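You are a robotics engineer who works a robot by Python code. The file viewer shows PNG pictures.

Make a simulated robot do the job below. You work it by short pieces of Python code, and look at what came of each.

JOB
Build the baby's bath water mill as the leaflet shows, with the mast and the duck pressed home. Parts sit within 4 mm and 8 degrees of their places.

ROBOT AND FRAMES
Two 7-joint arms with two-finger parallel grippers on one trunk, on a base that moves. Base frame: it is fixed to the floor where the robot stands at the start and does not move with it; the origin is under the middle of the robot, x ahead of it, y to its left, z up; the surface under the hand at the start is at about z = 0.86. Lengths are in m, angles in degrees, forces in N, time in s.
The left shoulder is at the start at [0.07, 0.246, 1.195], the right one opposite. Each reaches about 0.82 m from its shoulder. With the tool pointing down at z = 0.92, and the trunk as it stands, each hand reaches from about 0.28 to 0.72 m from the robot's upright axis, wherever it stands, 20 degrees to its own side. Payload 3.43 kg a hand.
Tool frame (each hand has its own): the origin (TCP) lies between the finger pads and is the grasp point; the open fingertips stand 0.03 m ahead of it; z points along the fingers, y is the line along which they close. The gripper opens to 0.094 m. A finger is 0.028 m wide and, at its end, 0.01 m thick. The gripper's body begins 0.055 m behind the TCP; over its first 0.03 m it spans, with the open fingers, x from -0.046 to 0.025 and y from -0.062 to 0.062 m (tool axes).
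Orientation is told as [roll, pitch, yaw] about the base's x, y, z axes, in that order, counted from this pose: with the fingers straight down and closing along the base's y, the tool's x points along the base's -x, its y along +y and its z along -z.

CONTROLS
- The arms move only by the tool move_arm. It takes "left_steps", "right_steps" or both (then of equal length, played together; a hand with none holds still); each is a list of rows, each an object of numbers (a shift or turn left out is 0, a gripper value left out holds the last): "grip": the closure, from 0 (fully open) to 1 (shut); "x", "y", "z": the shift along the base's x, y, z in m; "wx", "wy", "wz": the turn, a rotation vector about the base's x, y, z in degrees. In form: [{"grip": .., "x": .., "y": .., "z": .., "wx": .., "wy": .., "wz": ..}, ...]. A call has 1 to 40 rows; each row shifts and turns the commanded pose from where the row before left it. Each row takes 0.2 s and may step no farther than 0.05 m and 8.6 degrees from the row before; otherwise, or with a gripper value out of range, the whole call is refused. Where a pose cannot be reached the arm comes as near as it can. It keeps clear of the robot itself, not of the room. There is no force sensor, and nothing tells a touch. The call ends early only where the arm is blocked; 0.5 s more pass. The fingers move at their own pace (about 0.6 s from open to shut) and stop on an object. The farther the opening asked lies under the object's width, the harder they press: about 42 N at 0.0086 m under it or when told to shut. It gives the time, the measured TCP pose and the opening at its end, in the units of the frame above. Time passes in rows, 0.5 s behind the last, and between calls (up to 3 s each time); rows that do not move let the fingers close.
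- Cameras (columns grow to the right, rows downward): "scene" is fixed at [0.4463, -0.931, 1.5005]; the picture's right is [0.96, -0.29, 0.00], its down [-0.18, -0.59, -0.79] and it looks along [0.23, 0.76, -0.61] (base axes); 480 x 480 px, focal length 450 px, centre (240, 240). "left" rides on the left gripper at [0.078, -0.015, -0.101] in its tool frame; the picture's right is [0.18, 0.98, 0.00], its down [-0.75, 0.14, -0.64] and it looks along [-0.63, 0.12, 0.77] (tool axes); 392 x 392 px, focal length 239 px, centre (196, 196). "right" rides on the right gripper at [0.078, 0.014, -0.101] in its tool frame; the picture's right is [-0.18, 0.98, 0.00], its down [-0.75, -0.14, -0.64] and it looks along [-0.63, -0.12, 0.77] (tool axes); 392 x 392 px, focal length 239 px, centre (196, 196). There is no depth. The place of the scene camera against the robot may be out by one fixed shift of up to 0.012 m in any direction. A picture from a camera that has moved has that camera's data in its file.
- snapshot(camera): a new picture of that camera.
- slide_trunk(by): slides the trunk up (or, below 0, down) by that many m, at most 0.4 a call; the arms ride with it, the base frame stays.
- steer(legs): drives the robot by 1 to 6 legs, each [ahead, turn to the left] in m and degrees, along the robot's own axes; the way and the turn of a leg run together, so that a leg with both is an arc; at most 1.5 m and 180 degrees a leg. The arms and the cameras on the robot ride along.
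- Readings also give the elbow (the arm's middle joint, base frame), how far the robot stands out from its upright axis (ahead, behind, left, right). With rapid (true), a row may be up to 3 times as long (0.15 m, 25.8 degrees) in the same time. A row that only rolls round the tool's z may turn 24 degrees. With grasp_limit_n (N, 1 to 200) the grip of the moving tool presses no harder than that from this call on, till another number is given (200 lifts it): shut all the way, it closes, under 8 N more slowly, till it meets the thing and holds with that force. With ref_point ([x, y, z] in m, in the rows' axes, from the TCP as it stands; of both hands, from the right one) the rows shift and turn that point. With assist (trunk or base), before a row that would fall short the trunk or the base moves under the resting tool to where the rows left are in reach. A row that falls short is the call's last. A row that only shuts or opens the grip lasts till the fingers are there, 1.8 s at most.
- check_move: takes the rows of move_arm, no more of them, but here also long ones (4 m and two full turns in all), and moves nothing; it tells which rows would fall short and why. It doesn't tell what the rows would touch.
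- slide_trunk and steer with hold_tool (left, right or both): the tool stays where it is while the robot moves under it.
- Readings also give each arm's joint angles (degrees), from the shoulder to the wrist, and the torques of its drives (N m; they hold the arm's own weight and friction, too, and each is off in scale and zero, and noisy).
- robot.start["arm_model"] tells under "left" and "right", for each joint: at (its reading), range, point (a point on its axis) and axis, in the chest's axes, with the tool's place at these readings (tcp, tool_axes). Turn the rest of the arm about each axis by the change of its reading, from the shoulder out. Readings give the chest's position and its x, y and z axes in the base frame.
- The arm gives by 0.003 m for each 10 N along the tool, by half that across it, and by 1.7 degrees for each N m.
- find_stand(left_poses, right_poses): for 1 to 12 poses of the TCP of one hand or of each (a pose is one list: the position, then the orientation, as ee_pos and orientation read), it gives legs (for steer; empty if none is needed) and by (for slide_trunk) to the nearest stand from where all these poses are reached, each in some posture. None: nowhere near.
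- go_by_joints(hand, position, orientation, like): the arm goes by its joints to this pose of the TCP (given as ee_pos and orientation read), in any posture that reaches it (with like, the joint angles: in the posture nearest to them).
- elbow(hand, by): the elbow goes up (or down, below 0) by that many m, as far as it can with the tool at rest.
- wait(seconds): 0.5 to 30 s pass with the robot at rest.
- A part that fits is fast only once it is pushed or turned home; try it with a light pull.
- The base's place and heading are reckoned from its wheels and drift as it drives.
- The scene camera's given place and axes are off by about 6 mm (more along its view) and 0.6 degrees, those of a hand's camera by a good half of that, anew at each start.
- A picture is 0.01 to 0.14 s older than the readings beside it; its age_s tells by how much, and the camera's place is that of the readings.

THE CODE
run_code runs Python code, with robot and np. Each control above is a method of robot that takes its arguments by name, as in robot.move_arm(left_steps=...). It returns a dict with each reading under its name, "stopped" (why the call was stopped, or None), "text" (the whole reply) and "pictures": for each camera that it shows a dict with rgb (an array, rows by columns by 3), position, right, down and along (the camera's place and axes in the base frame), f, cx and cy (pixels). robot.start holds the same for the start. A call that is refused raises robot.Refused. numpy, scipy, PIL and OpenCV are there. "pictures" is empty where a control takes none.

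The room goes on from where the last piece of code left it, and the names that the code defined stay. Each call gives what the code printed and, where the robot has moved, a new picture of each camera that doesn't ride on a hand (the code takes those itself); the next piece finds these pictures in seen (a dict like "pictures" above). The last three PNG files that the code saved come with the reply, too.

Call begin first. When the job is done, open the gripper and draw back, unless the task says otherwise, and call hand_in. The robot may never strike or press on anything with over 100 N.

Request:
begin()

```text
The code runs in /workdir/runs/start0.
t: 0.0
left_ee_pos: [0.4701, 0.0298, 1.1986]
left_orientation: [0.0, -0.1, -0.1]
left_width: 0.094
left_joint angles: [155.7, 1.1, 38.0, 87.1, 10.0, -88.7, 65.6]
left_joint torques: [14.03, 4.61, 2.49, -8.82, 0.11, -0.01, 0.01]
left_elbow: [0.2113, 0.2346, 1.4514]
right_ee_pos: [0.4586, -0.3597, 1.1676]
right_orientation: [0.0, 0.0, 0.0]
right_width: 0.094
right_joint angles: [165.9, -4.3, -21.2, 102.9, 31.7, -77.5, -2.0]
right_joint torques: [10.63, -1.28, -1.34, -7.49, -0.07, -0.19, -0.02]
right_elbow: [0.1676, -0.2354, 1.4706]
trunk travel left (down, up): [-0.775, 0.065]
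robot x, y, heading: [0.0008, -0.0023, 0.1]
stands out: [0.528, 0.272, 0.313, 0.421]
chest position: [-0.0, 0.0012, 1.1955]
chest axes: [[1.0, 0.0, -0.0001], [0.0, 1.0, 0.0001], [0.0001, -0.0001, 1.0]]
at 0 s; pictures: scene
```

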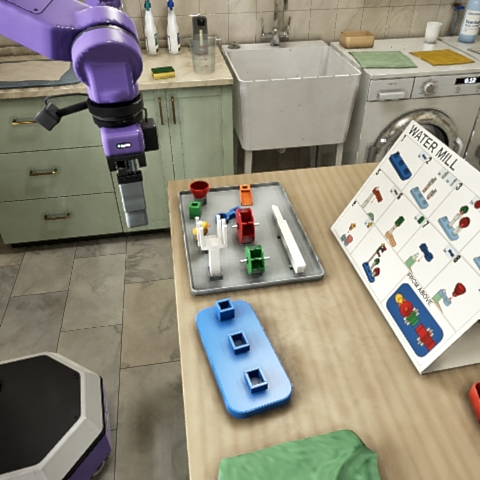

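```python
from PIL import Image
import numpy as np
print(robot.start.keys())
def save(p,name,scale=2):
    im=Image.fromarray(np.asarray(p['rgb']).astype(np.uint8))
    im=im.resize((im.width*scale,im.height*scale),Image.LANCZOS); im.save(name)
for c in ['scene','left','right']:
    r=robot.snapshot(camera=c)
    p=r['pictures'][c]
    print({k:v for k,v in p.items() if k!='rgb'})
    save(p,c+'.png',2)
print(r['text'])
print(robot.start['arm_model'])
```

```text
dict_keys(['stopped', 'text', 't', 'left_ee_pos', 'left_orientation', 'left_width', 'left_joint angles', 'left_joint torques', 'left_elbow', 'right_ee_pos', 'right_orientation', 'right_width', 'right_joint angles', 'right_joint torques', 'right_elbow', 'trunk travel left (down, up)', 'robot x, y, heading', 'stands out', 'chest position', 'chest axes', 'pictures', 'arm_model'])
{'position': array([ 0.4463, -0.931 ,  1.5005]), 'right': array([ 0.9574, -0.2887,  0.    ]), 'down': array([-0.1769, -0.5865, -0.7904]), 'along': array([ 0.2282,  0.7567, -0.6126]), 'f': 450.3, 'cx': 240.0, 'cy': 240.0, 'age_s': 0.045}
{'position': array([0.3923, 0.0155, 1.2986]), 'right': array([-0.1838,  0.983 ,  0.001 ]), 'down': array([0.753 , 0.1401, 0.643 ]), 'along': array([ 0.6319,  0.119 , -0.766 ]), 'f': 238.6, 'cx': 196.0, 'cy': 196.0, 'age_s': 0.033}
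{'position': array([ 0.3811, -0.3453,  1.2687]), 'right': array([ 1.844e-01,  9.828e-01, -5.000e-04]), 'down': array([ 0.7531, -0.141 ,  0.6427]), 'along': array([ 0.6317, -0.1189, -0.7661]), 'f': 238.6, 'cx': 196.0, 'cy': 196.0, 'age_s': 0.05}
taken
{'left': {'at': [155.69, 1.1, 37.98, 87.06, 9.96, -88.72, 65.62], 'range': [[-66.0, 170.0], [-23.0, 147.0], [-147.0, 147.0], [2.0, 144.0], [-164.0, 164.0], [-164.0, 164.0], [-172.0, 172.0]], 'point': [[0.0698, 0.1772, 0.0001], [0.0698, 0.2464, 0.0001], [0.1056, 0.2481, 0.0792], [0.2104, 0.2337, 0.2546], [0.3011, 0.1696, 0.2535], [0.4702, 0.03, 0.1929], [0.4702, 0.03, 0.1379]], 'axis': [[0.0, -1.0, 0.0001], [-0.9114, 0.0, 0.4115], [-0.4115, -0.0193, -0.9112], [0.5547, 0.788, -0.2671], [-0.7434, 0.6135, 0.2665], [-0.7888, -0.3576, 0.4998], [-0.0005, 0.0002, 1.0]], 'slides': [False, False, False, False, False, False, False], 'tcp': [0.4702, 0.03, 0.0029], 'tool_axes': [[-1.0, -0.0003, -0.0005], [-0.0003, 1.0, -0.0002], [0.0005, -0.0002, -1.0]]}, 'right': {'at': [165.94, -4.32, -21.21, 102.93, 31.74, -77.54, -1.97], 'range': [[-66.0, 170.0], [-23.0, 147.0], [-147.0, 147.0], [2.0, 144.0], [-164.0, 164.0], [-164.0, 164.0], [-172.0, 172.0]], 'point': [[0.0698, -0.177, 0.0001], [0.0698, -0.2462, 0.0001], [0.0909, -0.2396, 0.0841], [0.167, -0.235, 0.2742], [0.2693, -0.2747, 0.2568], [0.4589, -0.3585, 0.1633], [0.4589, -0.3585, 0.1083]], 'axis': [[0.0, -1.0, 0.0001], [0.9701, 0.0, -0.2429], [0.2422, 0.0754, 0.9673], [0.3338, 0.9296, -0.156], [0.8337, -0.3684, -0.4114], [-0.0293, -0.8655, -0.5], [0.0007, -0.0002, -1.0]], 'slides': [False, False, False, False, False, False, False], 'tcp': [0.459, -0.3585, -0.0267], 'tool_axes': [[-1.0, -0.0002, -0.0007], [-0.0002, 1.0, -0.0002], [0.0007, -0.0002, -1.0]]}}
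at 0 s; pictures: scene.png, left.png, right.png
```

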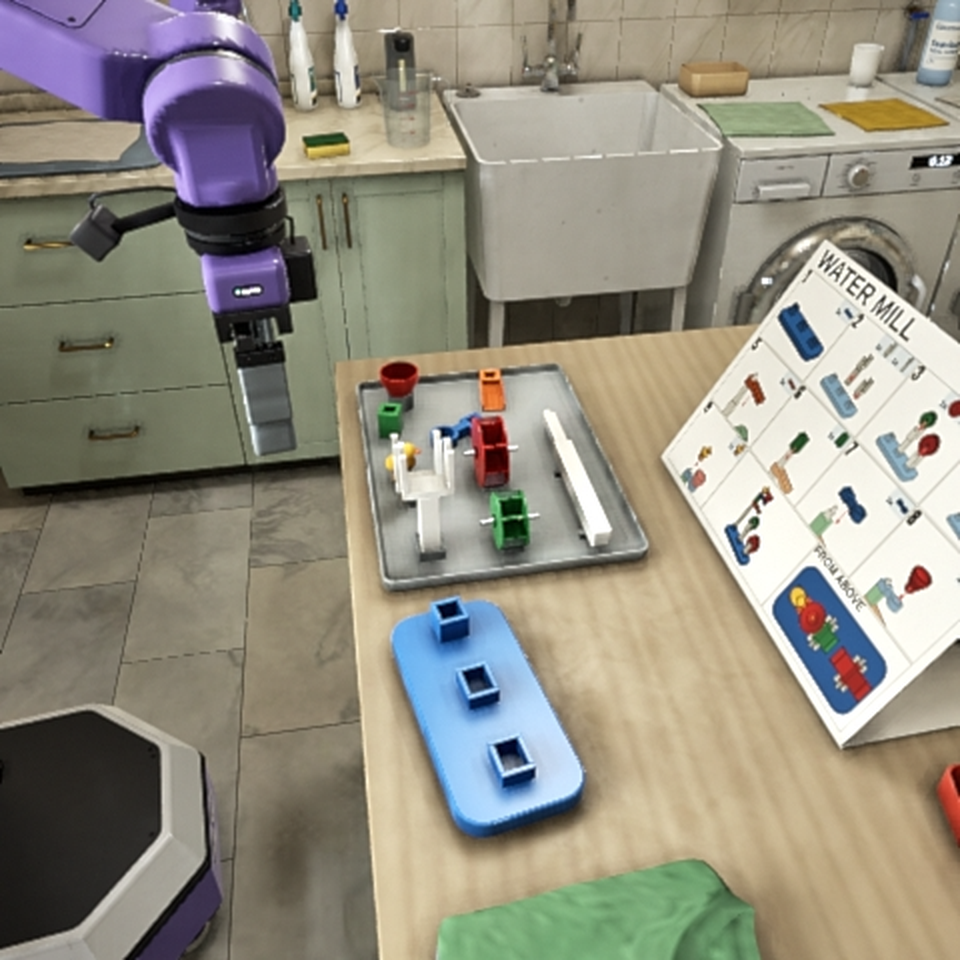

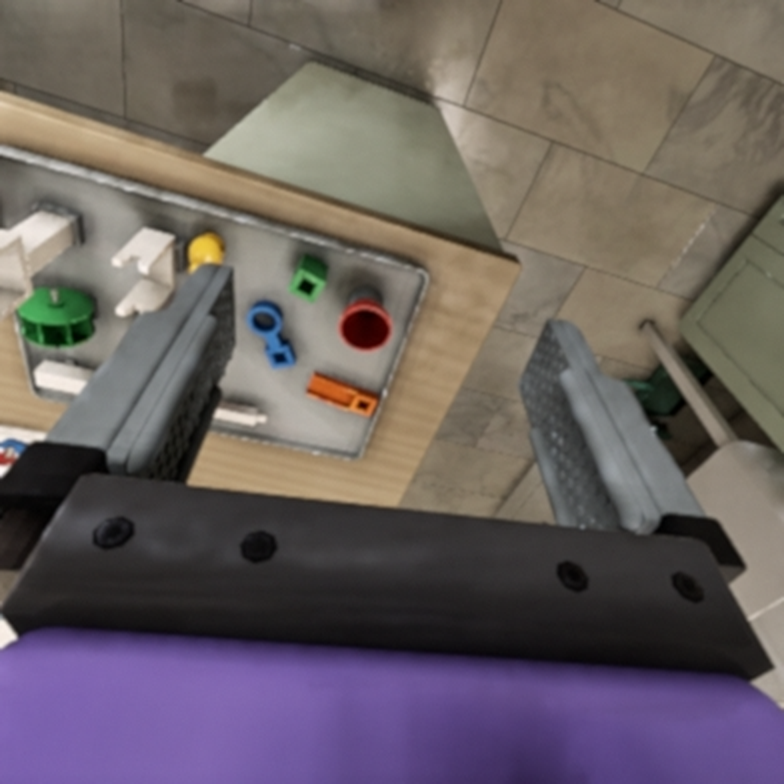

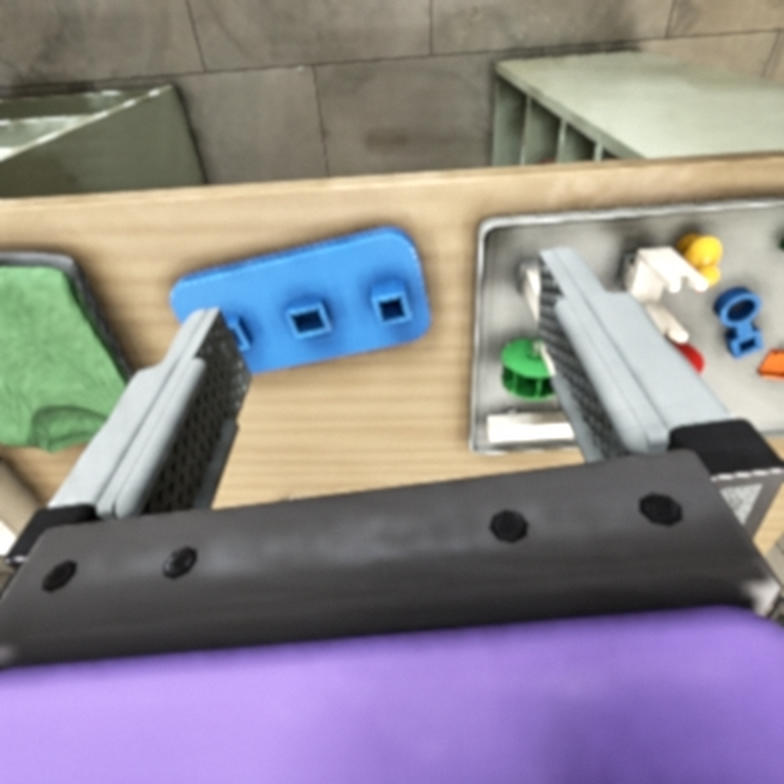

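```python
from scipy.spatial.transform import Rotation as Rot
import cv2, pickle
R0=np.diag([-1.,1,-1])
def o2R(o): return Rot.from_euler('xyz',o,degrees=True).as_matrix()@R0
def R2o(R): return Rot.from_matrix(R@R0.T).as_euler('xyz',degrees=True)
def ray(p,u,v):
    d=np.array(p['along'])+(u-p['cx'])/p['f']*np.array(p['right'])+(v-p['cy'])/p['f']*np.array(p['down'])
    return np.array(p['position']),d/np.linalg.norm(d)
def onz(p,u,v,z):
    o,d=ray(p,u,v); return o+d*(z-o[2])/d[2]
def proj(p,X):
    X=np.asarray(X,float)-p['position']
    z=X@p['along']
    return np.stack([p['cx']+p['f']*(X@p['right'])/z,p['cy']+p['f']*(X@p['down'])/z],-1)
def tri(obs):
    A=np.zeros((3,3));b=np.zeros(3)
    for p,u,v in obs:
        o,d=ray(p,u,v);M=np.eye(3)-np.outer(d,d);A+=M;b+=M@o
    X=np.linalg.solve(A,b)
    return X,[np.round(proj(p,X)-[u,v],1) for p,u,v in obs]
np.set_printoptions(precision=4,suppress=True)
S=robot.snapshot(camera='scene')['pictures']['scene']
for n,(u,v) in dict(lf1=(662,458),lf2=(842,746),tray1=(358,385),tray2=(558,366),tray3=(650,555),tray4=(388,590),tab=(336,362),tab2=(378,950),base1=(470,835),base2=(490,605)).items():
    print(n,onz(S,u/2,v/2,0.86))
im=Image.fromarray(S['rgb']).crop((320,110,480,380)).resize((160*4,270*4),Image.LANCZOS);im.save('a.png')
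im=Image.fromarray(S['rgb']).crop((170,170,330,300)).resize((160*6,130*6),Image.LANCZOS);im.save('b.png')
```

```text
lf1 [ 0.9062 -0.1616  0.86  ]
lf2 [ 0.8708 -0.5771  0.86  ]
tray1 [0.5881 0.107  0.86  ]
tray2 [0.8631 0.0761 0.86  ]
tray3 [ 0.8185 -0.3142  0.86  ]
tray4 [ 0.5446 -0.2856  0.86  ]
tab [0.57   0.1759 0.86  ]
tab2 [ 0.4634 -0.629   0.86  ]
base1 [ 0.5488 -0.5646  0.86  ]
base2 [ 0.6363 -0.335   0.86  ]
at 0 s; pictures: a.png, b.png
```

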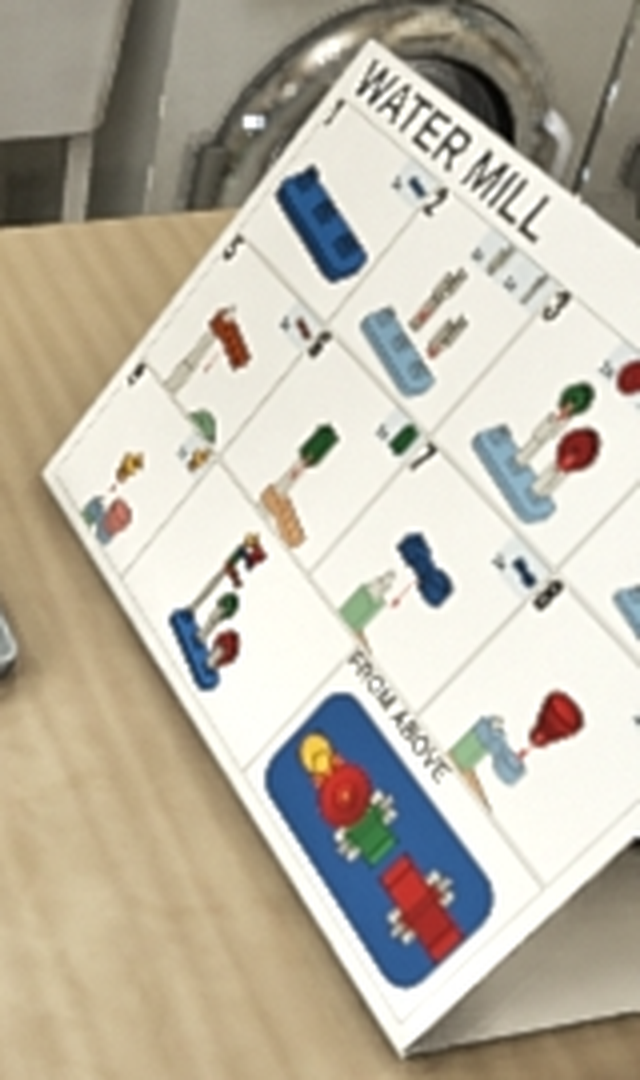

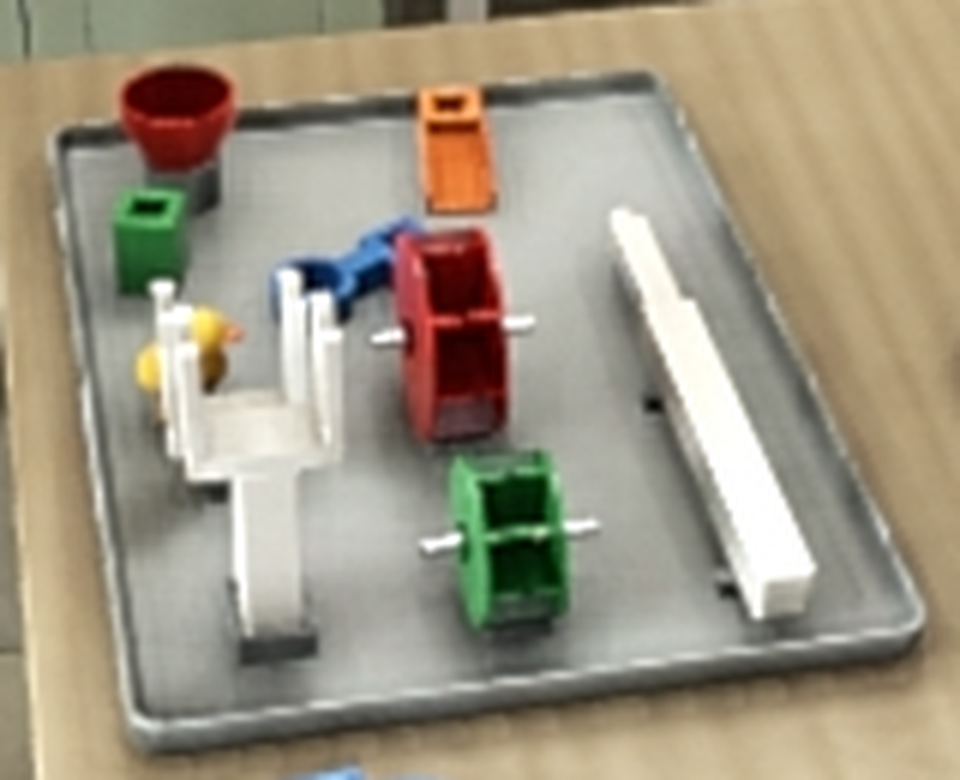

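```python
state=dict(robot.start)
def upd(r):
    for k,v in r.items():
        if k not in('pictures',): state[k]=v
    if r.get('stopped'): print('STOPPED:',r['stopped'])
    return r
def pose(h): return np.array(state[h+'_ee_pos']),o2R(state[h+'_orientation'])
def mkrows(p0,Ra,p1,Rb,grip=None,step=0.03,astep=7,n=None):
    rv=Rot.from_matrix(Rb@Ra.T).as_rotvec(degrees=True); d=np.array(p1)-p0
    if n is None: n=max(1,int(np.ceil(max(np.linalg.norm(d)/step,np.linalg.norm(rv)/astep))))
    rows=[]
    for i in range(n):
        row=dict(x=d[0]/n,y=d[1]/n,z=d[2]/n,wx=rv[0]/n,wy=rv[1]/n,wz=rv[2]/n)
        row={k:float(v) for k,v in row.items()}
        if grip is not None: row['grip']=float(grip)
        rows.append(row)
    return rows
def run(h,rows,**kw):
    r=None
    for i in range(0,len(rows),40):
        r=upd(robot.move_arm(**{h+'_steps':rows[i:i+40]},**kw))
        if r.get('stopped'): break
    return r
def show(h):
    print(h,np.array(state[h+'_ee_pos']),state[h+'_orientation'],'w',state[h+'_width'],'q',state[h+'_joint angles'],'t',state['t'])
def goto(h,p=None,o=None,grip=None,step=0.03,astep=7,quiet=False,**kw):
    p0,Ra=pose(h)
    if p is None: p=p0
    Rb=Ra if o is None else (o if np.shape(o)==(3,3) else o2R(o))
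    r=run(h,mkrows(p0,Ra,p,Rb,grip,step,astep),**kw)
    if not quiet: show(h)
    return r
def chk(h,p,o):
    p0,Ra=pose(h); Rb=(o if np.shape(o)==(3,3) else o2R(o))
    r=robot.check_move(**{h+'_steps':mkrows(p0,Ra,p,Rb,None,0.05,8.5)})
    print(r['text'])
pics={}
def snap(c,name=None,scale=2,rot=False):
    r=robot.snapshot(camera=c); p=r['pictures'][c]
    if c!='scene': p['tcp']=pose(c)
    if name:
        pics[name]=p
        im=Image.fromarray(np.asarray(p['rgb']).astype(np.uint8))
        if rot: im=im.rotate(180)
        im.resize((int(im.width*scale),int(im.height*scale)),Image.LANCZOS).save(name+'.png')
    return p
chk('right',[0.78,-0.36,1.17],[0,-35,0])
```

```text
every row is in reach
at 0 s; pictures: scene
```

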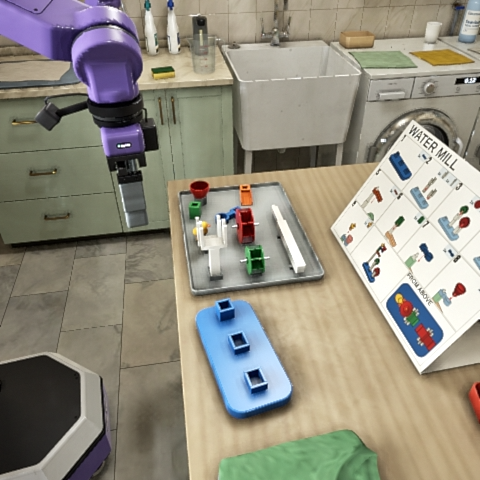

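```python
goto('right',[0.78,-0.36,1.17],[0,-35,0])
snap('right','l1',3,rot=True);
```

```text
right [ 0.7803 -0.3592  1.1682] [-0.2, -35.0, 0.2] w 0.094 q [112.1, 8.6, -11.5, 18.7, 34.5, -69.5, 5.0] t 3.6
at 4 s; pictures: scene, l1.png
```

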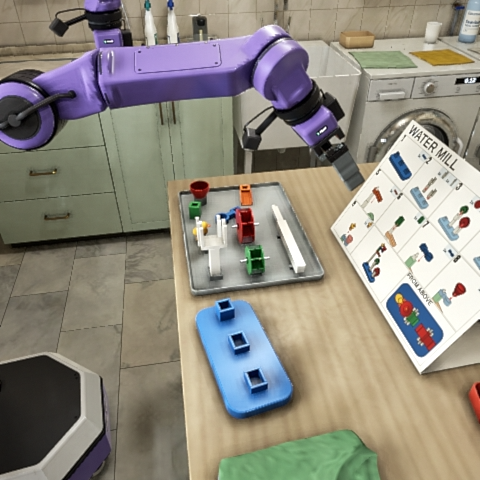

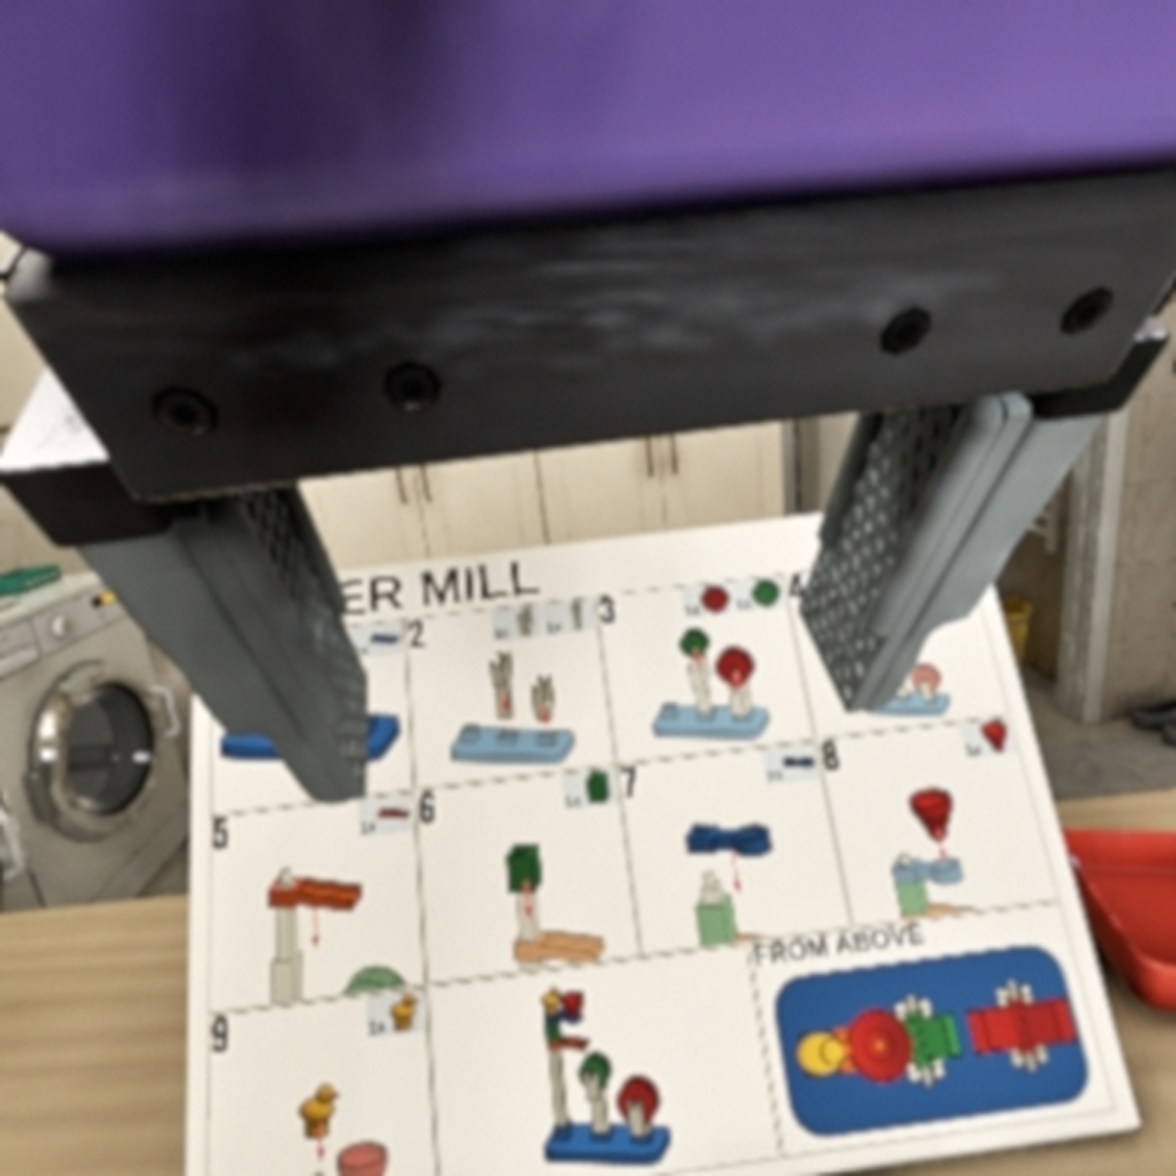

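```python
A=onz(S,331,229,0.86);B=onz(S,421,373,0.86)
e=(B-A)/np.linalg.norm(B-A)
o,d=ray(S,413,120); t=((A-o)@e)/(d@e); C=o+t*d; print(A,B,C,np.linalg.norm(C-A))
up=(C-A)/np.linalg.norm(C-A); nrm=np.cross(e,up); print(up,nrm)
chk('right',[0.82,-0.36,1.08],[0,-45,0])
chk('right',[0.82,-0.36,1.12],[0,-45,0])
chk('right',[0.85,-0.26,1.10],[0,-45,0])
chk('right',[0.82,-0.48,1.06],[0,-45,0])
```

```text
[ 0.9062 -0.1616  0.86  ] [ 0.8708 -0.5771  0.86  ] [ 1.0532 -0.1741  1.1212] 0.2999830911280544
[ 0.4901 -0.0417  0.8707] [-0.8675  0.0738  0.4919]
every row is in reach
every row is in reach
right hand would fall short: row 2, 3 (row 2: the arm is stretched; short by 0.048 m and 3.0 degrees; no clear posture reaches the last pose from here; it does with the base 0.1 m ahead and 0.0 to the left; with assist the robot looks for a place from which the rows are in reach)
right hand would fall short: row 2, 3, 4 (row 2: the arm is stretched; short by 0.041 m and 2.0 degrees; no clear posture reaches the last pose from here; it does with the base 0.1 m ahead and 0.0 to the left; with assist the robot looks for a place from which the rows are in reach)
at 4 s; pictures: scene
```

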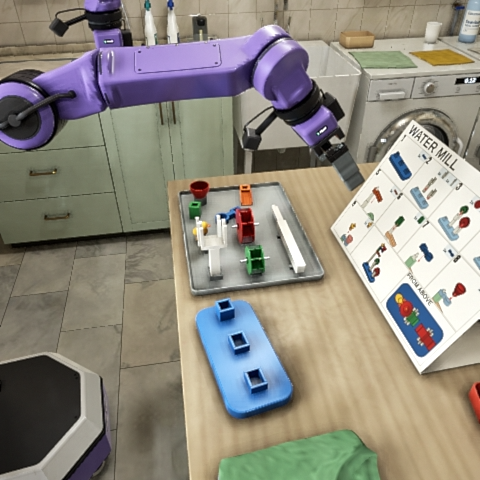

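```python
goto('right',[0.64,-0.36,1.17],[0,-40,0])
goto('left',[0.40,0.25,1.2],[0,0,0])
r=upd(robot.steer(legs=[[0.14,0]]));print(r['text'])
```

```text
right [ 0.6403 -0.3593  1.1699] [0.3, -40.2, -0.4] w 0.094 q [155.1, 5.5, -13.4, 91.9, 31.2, -29.3, -24.6] t 5.3
left [0.4015 0.251  1.1979] [-0.2, -0.1, 0.0] w 0.094 q [163.1, 54.0, 40.8, 115.9, -15.2, -110.2, 80.0] t 7.5
t: 9.2
left_ee_pos: [0.5454, 0.2509, 1.1975]
left_orientation: [0.0, 0.1, 0.0]
left_width: 0.094
left_joint angles: [163.1, 53.8, 40.8, 115.8, -15.1, -110.3, 80.1]
left_joint torques: [10.68, -5.71, 6.78, -6.61, 0.24, -0.08, 0.01]
left_elbow: [0.2876, 0.4684, 1.3677]
right_ee_pos: [0.7838, -0.3614, 1.1683]
right_orientation: [0.3, -39.8, -0.3]
right_width: 0.094
right_joint angles: [155.0, 5.5, -13.4, 91.8, 31.2, -29.5, -24.5]
right_joint torques: [13.96, -2.22, 0.03, -8.45, 0.08, 0.28, 0.0]
right_elbow: [0.361, -0.2809, 1.4403]
trunk travel left (down, up): [-0.775, 0.065]
robot x, y, heading: [0.1419, -0.0005, -0.1]
stands out: [0.672, 0.272, 0.548, 0.422]
chest position: [0.1441, -0.0002, 1.1941]
chest axes: [[1.0, -0.001, -0.0018], [0.001, 1.0, 0.0], [0.0018, 0.0, 1.0]]
at 9 s; pictures: scene
```

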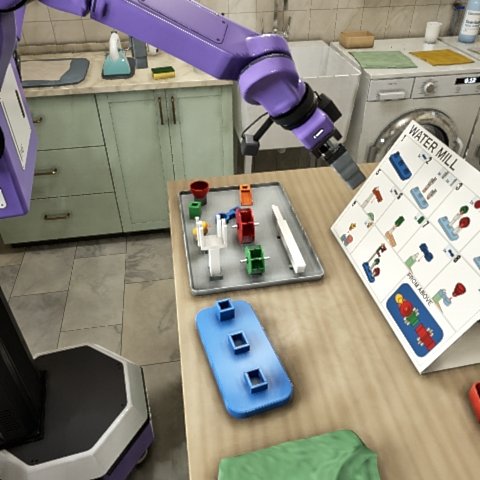

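```python
def lp(s,t): return A+e*s+up*t
def rect(p,s0,s1,t0,t1,ppm=4000):
    ss,tt=np.meshgrid(np.arange(s0,s1,1/ppm),np.arange(t1,t0,-1/ppm))
    X=A+ss[...,None]*e+tt[...,None]*up
    uv=proj(p,X).astype(np.float32)
    return cv2.remap(p['rgb'],uv[...,0]-0.5,uv[...,1]-0.5,cv2.INTER_CUBIC)
Rl=o2R([0,-45,-5])
def viewleaf(s,t,name):
    cam=lp(s,t)+nrm*0.2
    tcp=cam-Rl@np.array([0.078,0.014,-0.101])
    print('tip clear',(tcp+0.03*Rl[:,2]-A)@nrm)
    goto('right',tcp,Rl)
    p=snap('right'); pics[name]=p
    Image.fromarray(rect(p,s-0.14,s+0.14,t-0.09,t+0.09)).save(name+'.png')
viewleaf(0.11,0.19,'la')
viewleaf(0.31,0.19,'lb')
```

```text
tip clear 0.052924008441608675
right [ 0.9385 -0.2879  1.1112] [0.3, -45.2, -5.2] w 0.094 q [119.1, -4.8, -17.0, 47.3, 33.3, -33.6, -0.4] t 11.3
tip clear 0.05292400844160869
right [ 0.9245 -0.4887  1.1058] [-0.4, -45.0, -4.6] w 0.094 q [106.7, 20.4, -8.9, 21.6, 33.9, -48.7, -13.7] t 13.4
at 13 s; pictures: scene, la.png, lb.png
```

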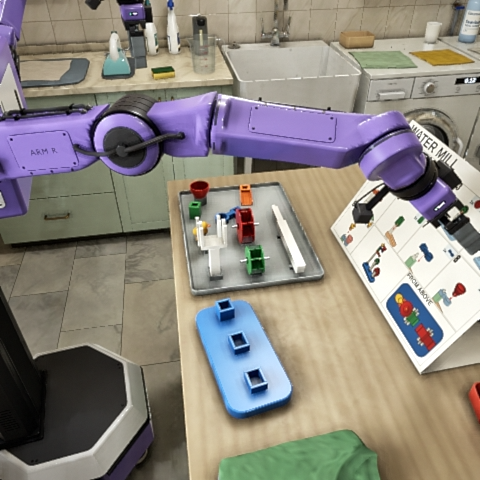

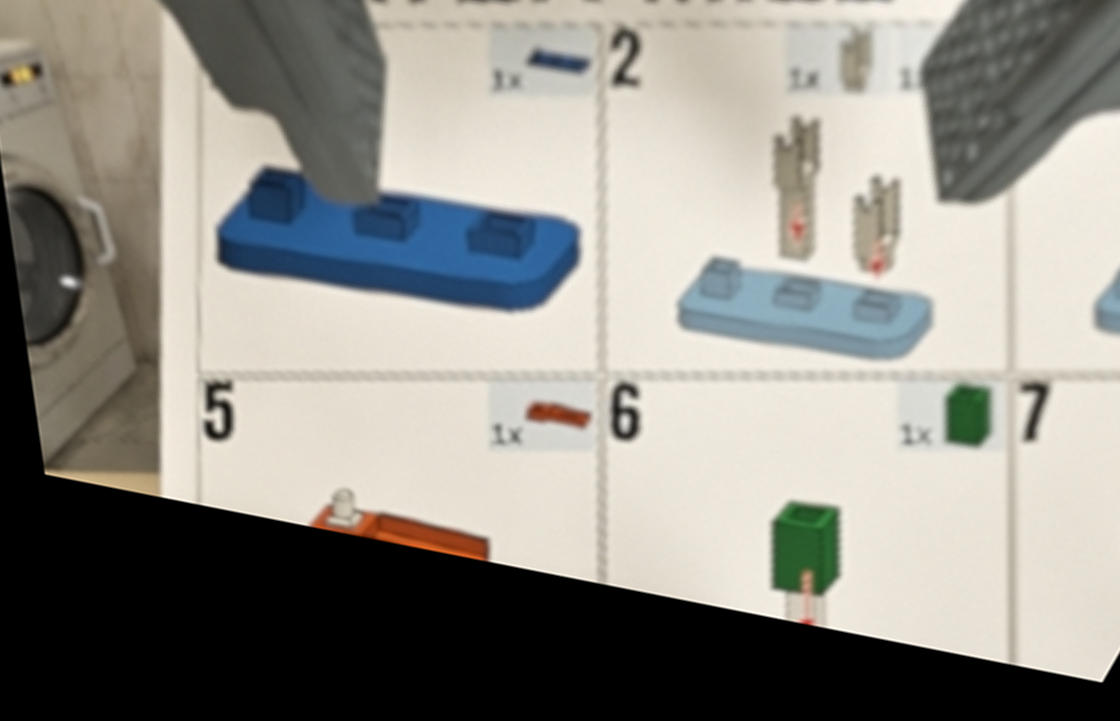

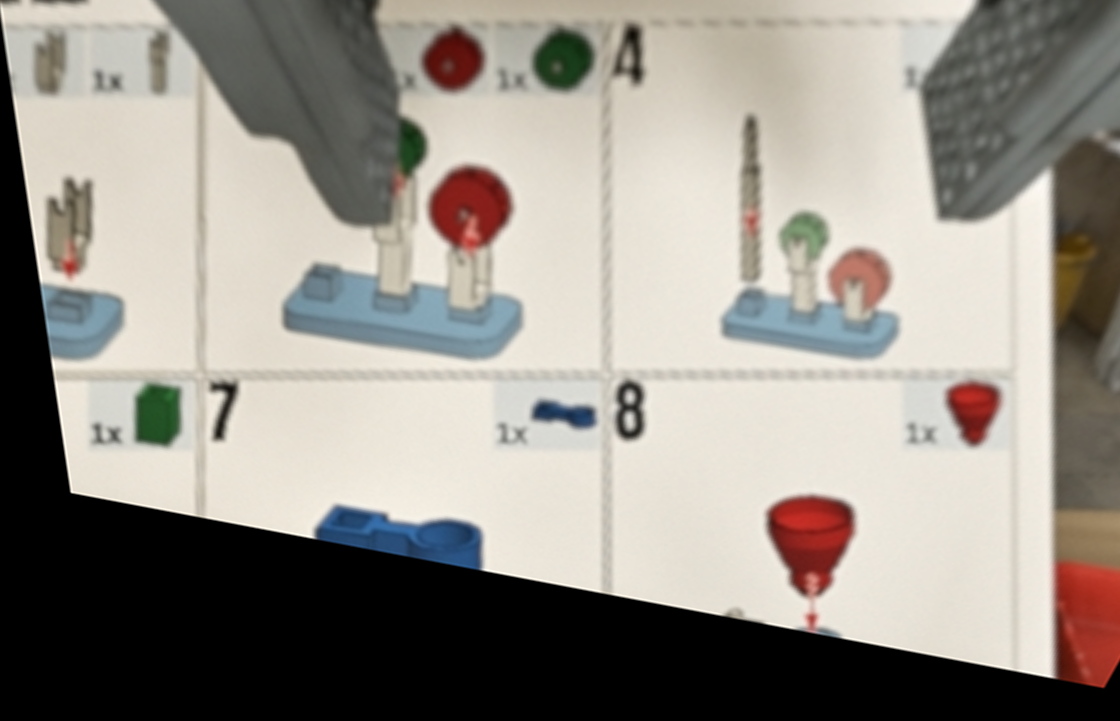

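```python
def viewleaf(s,t,name):
    cam=lp(s,t)+nrm*0.2
    tcp=cam-Rl@np.array([0.078,0.014,-0.101])
    goto('right',tcp,Rl)
    p=snap('right'); pics[name]=p
    Image.fromarray(rect(p,s-0.14,s+0.14,t-0.07,t+0.11)).save(name+'.png')
viewleaf(0.30,0.10,'lc')
viewleaf(0.11,0.10,'ld')
```

```text
right [ 0.8808 -0.4755  1.0282] [0.3, -45.0, -5.6] w 0.094 q [119.2, 21.0, -7.9, 56.4, 35.7, -23.1, -36.6] t 14.6
right [ 0.8965 -0.2852  1.029 ] [-0.3, -44.9, -4.3] w 0.094 q [122.3, -4.9, -11.6, 67.3, 37.3, -14.6, -19.1] t 17.2
at 17 s; pictures: scene, lc.png, ld.png
```

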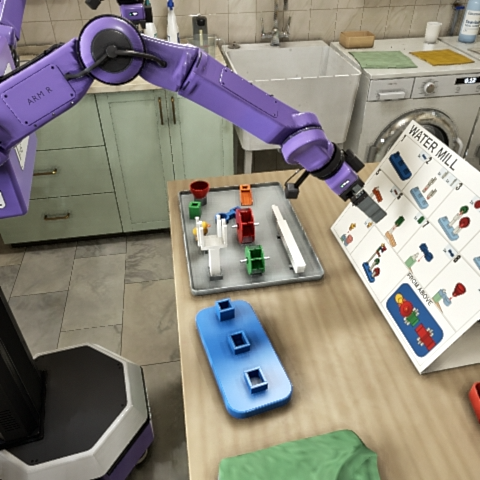

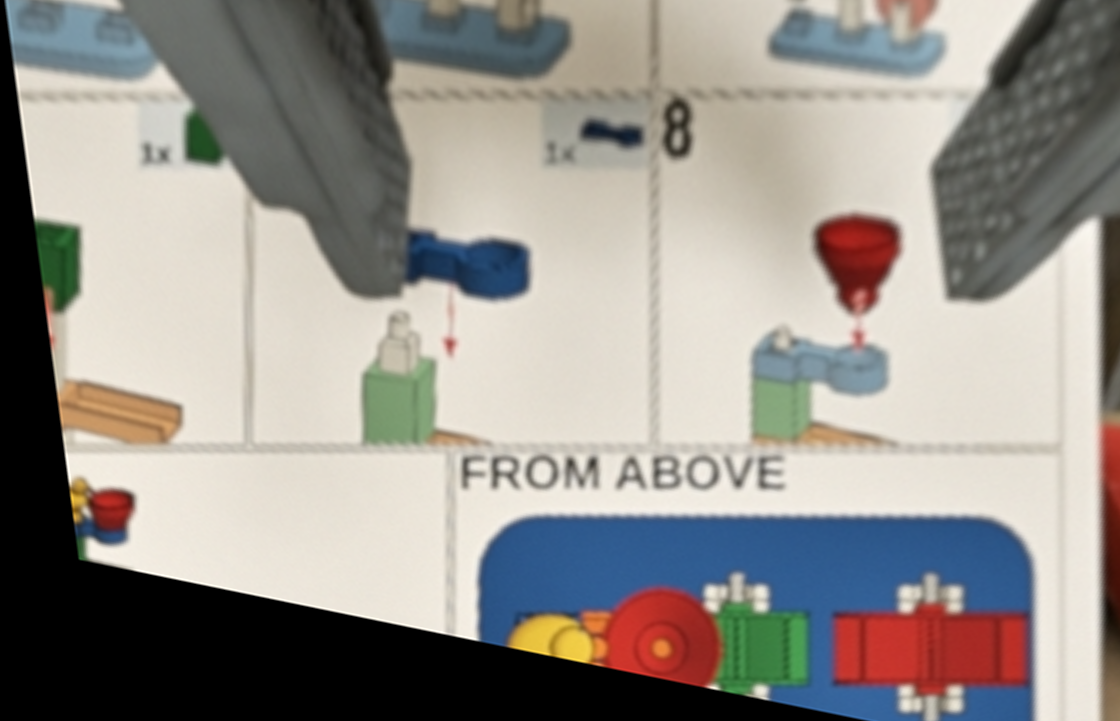

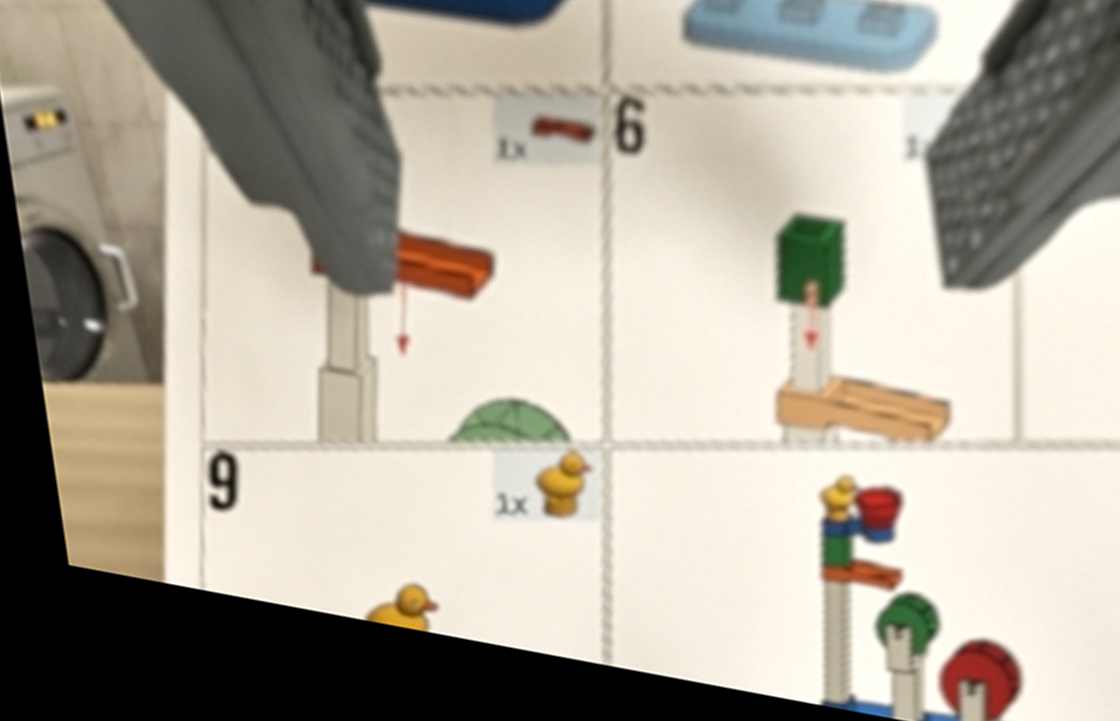

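```python
Rl=o2R([0,-27,-5])
def viewleaf2(s,name):
    cam=lp(s,0.10)+nrm*0.2
    tcp=cam-Rl@np.array([0.078,0.014,-0.101])
    print('tip clear',(tcp+0.03*Rl[:,2]-A)@nrm, tcp)
    goto('right',tcp,Rl)
    p=snap('right'); pics[name]=p
    Image.fromarray(rect(p,s-0.14,s+0.14,-0.01,0.15)).save(name+'.png')
viewleaf2(0.11,'le')
viewleaf2(0.30,'lf')
```

```text
tip clear 0.04774375432713095 [ 0.8861 -0.2846  0.9909]
right [ 0.8854 -0.2858  0.9913] [-0.3, -26.8, -4.9] w 0.094 q [112.1, -6.3, -19.4, 50.2, 38.7, -44.6, 1.9] t 18.3
tip clear 0.04774375432713095 [ 0.87   -0.4739  0.9909]
right [ 0.8707 -0.4743  0.9934] [0.2, -27.0, -5.3] w 0.094 q [104.8, 16.2, -18.3, 33.2, 41.4, -55.0, -11.7] t 20.2
at 20 s; pictures: scene, le.png, lf.png
```

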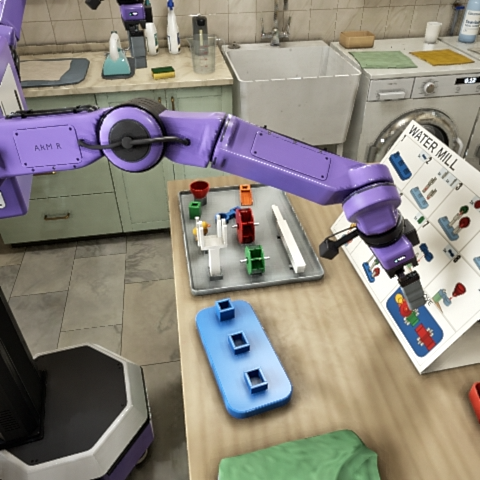

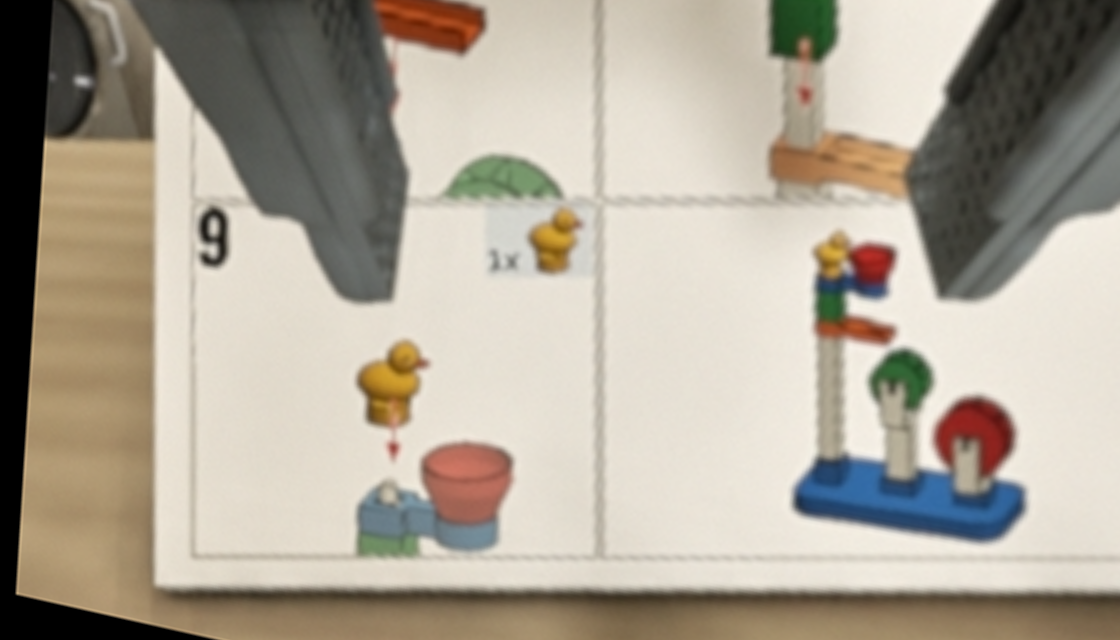

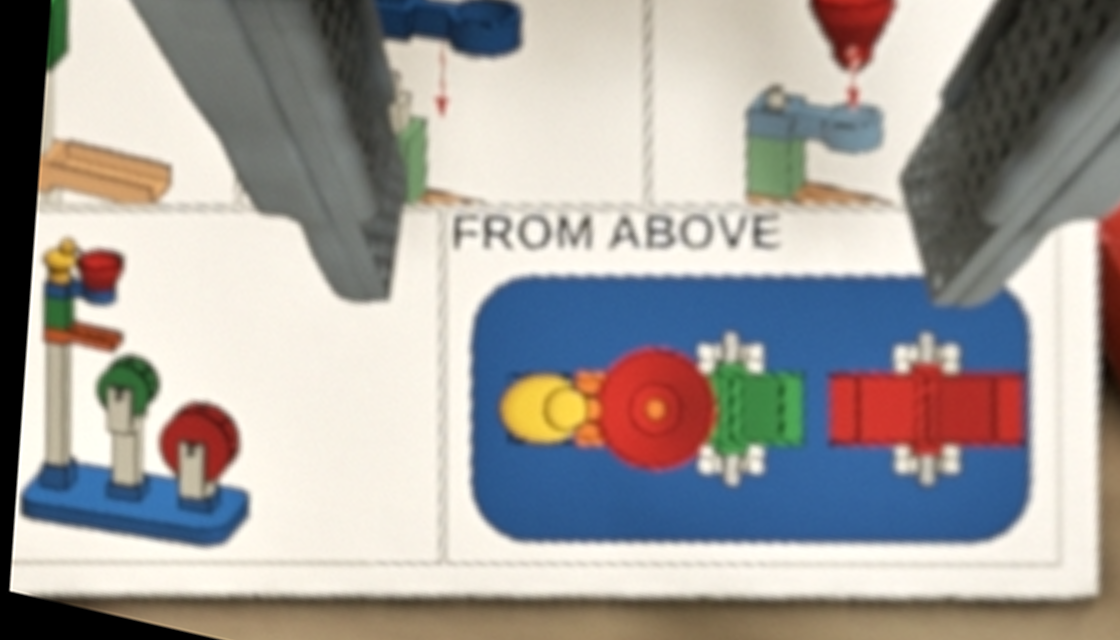

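```python
goto('right',[0.78,-0.45,1.08],[0,-10,0])
goto('right',[0.62,-0.45,1.0],[0,0,0])
snap('right','b1',3)
goto('right',[0.62,-0.40,1.10],[0,0,0],quiet=True)
goto('right',[0.66,-0.20,1.10],[0,0,0])
snap('right','t1',3)
goto('right',[0.68,-0.0,1.06],[0,0,0])
snap('right','t2',3);
```

```text
right [ 0.7814 -0.4499  1.077 ] [0.0, -10.3, -0.1] w 0.094 q [127.9, 11.0, -22.0, 57.3, 36.8, -72.6, -7.7] t 21.8
right [ 0.6206 -0.4484  1.0014] [0.2, 0.1, 0.1] w 0.094 q [141.1, 6.1, -28.5, 97.6, 32.8, -54.6, -24.8] t 23.6
right [ 0.66   -0.1998  1.1008] [0.0, 0.0, 0.2] w 0.094 q [154.8, -11.0, -1.0, 96.7, 31.1, -68.7, 16.1] t 27.0
right [ 0.68   -0.0004  1.0561] [-0.1, 0.2, -0.5] w 0.094 q [137.2, -13.7, 26.8, 75.2, 10.2, -72.3, 53.9] t 29.1
at 29 s; pictures: scene, b1.png, t1.png, t2.png
```

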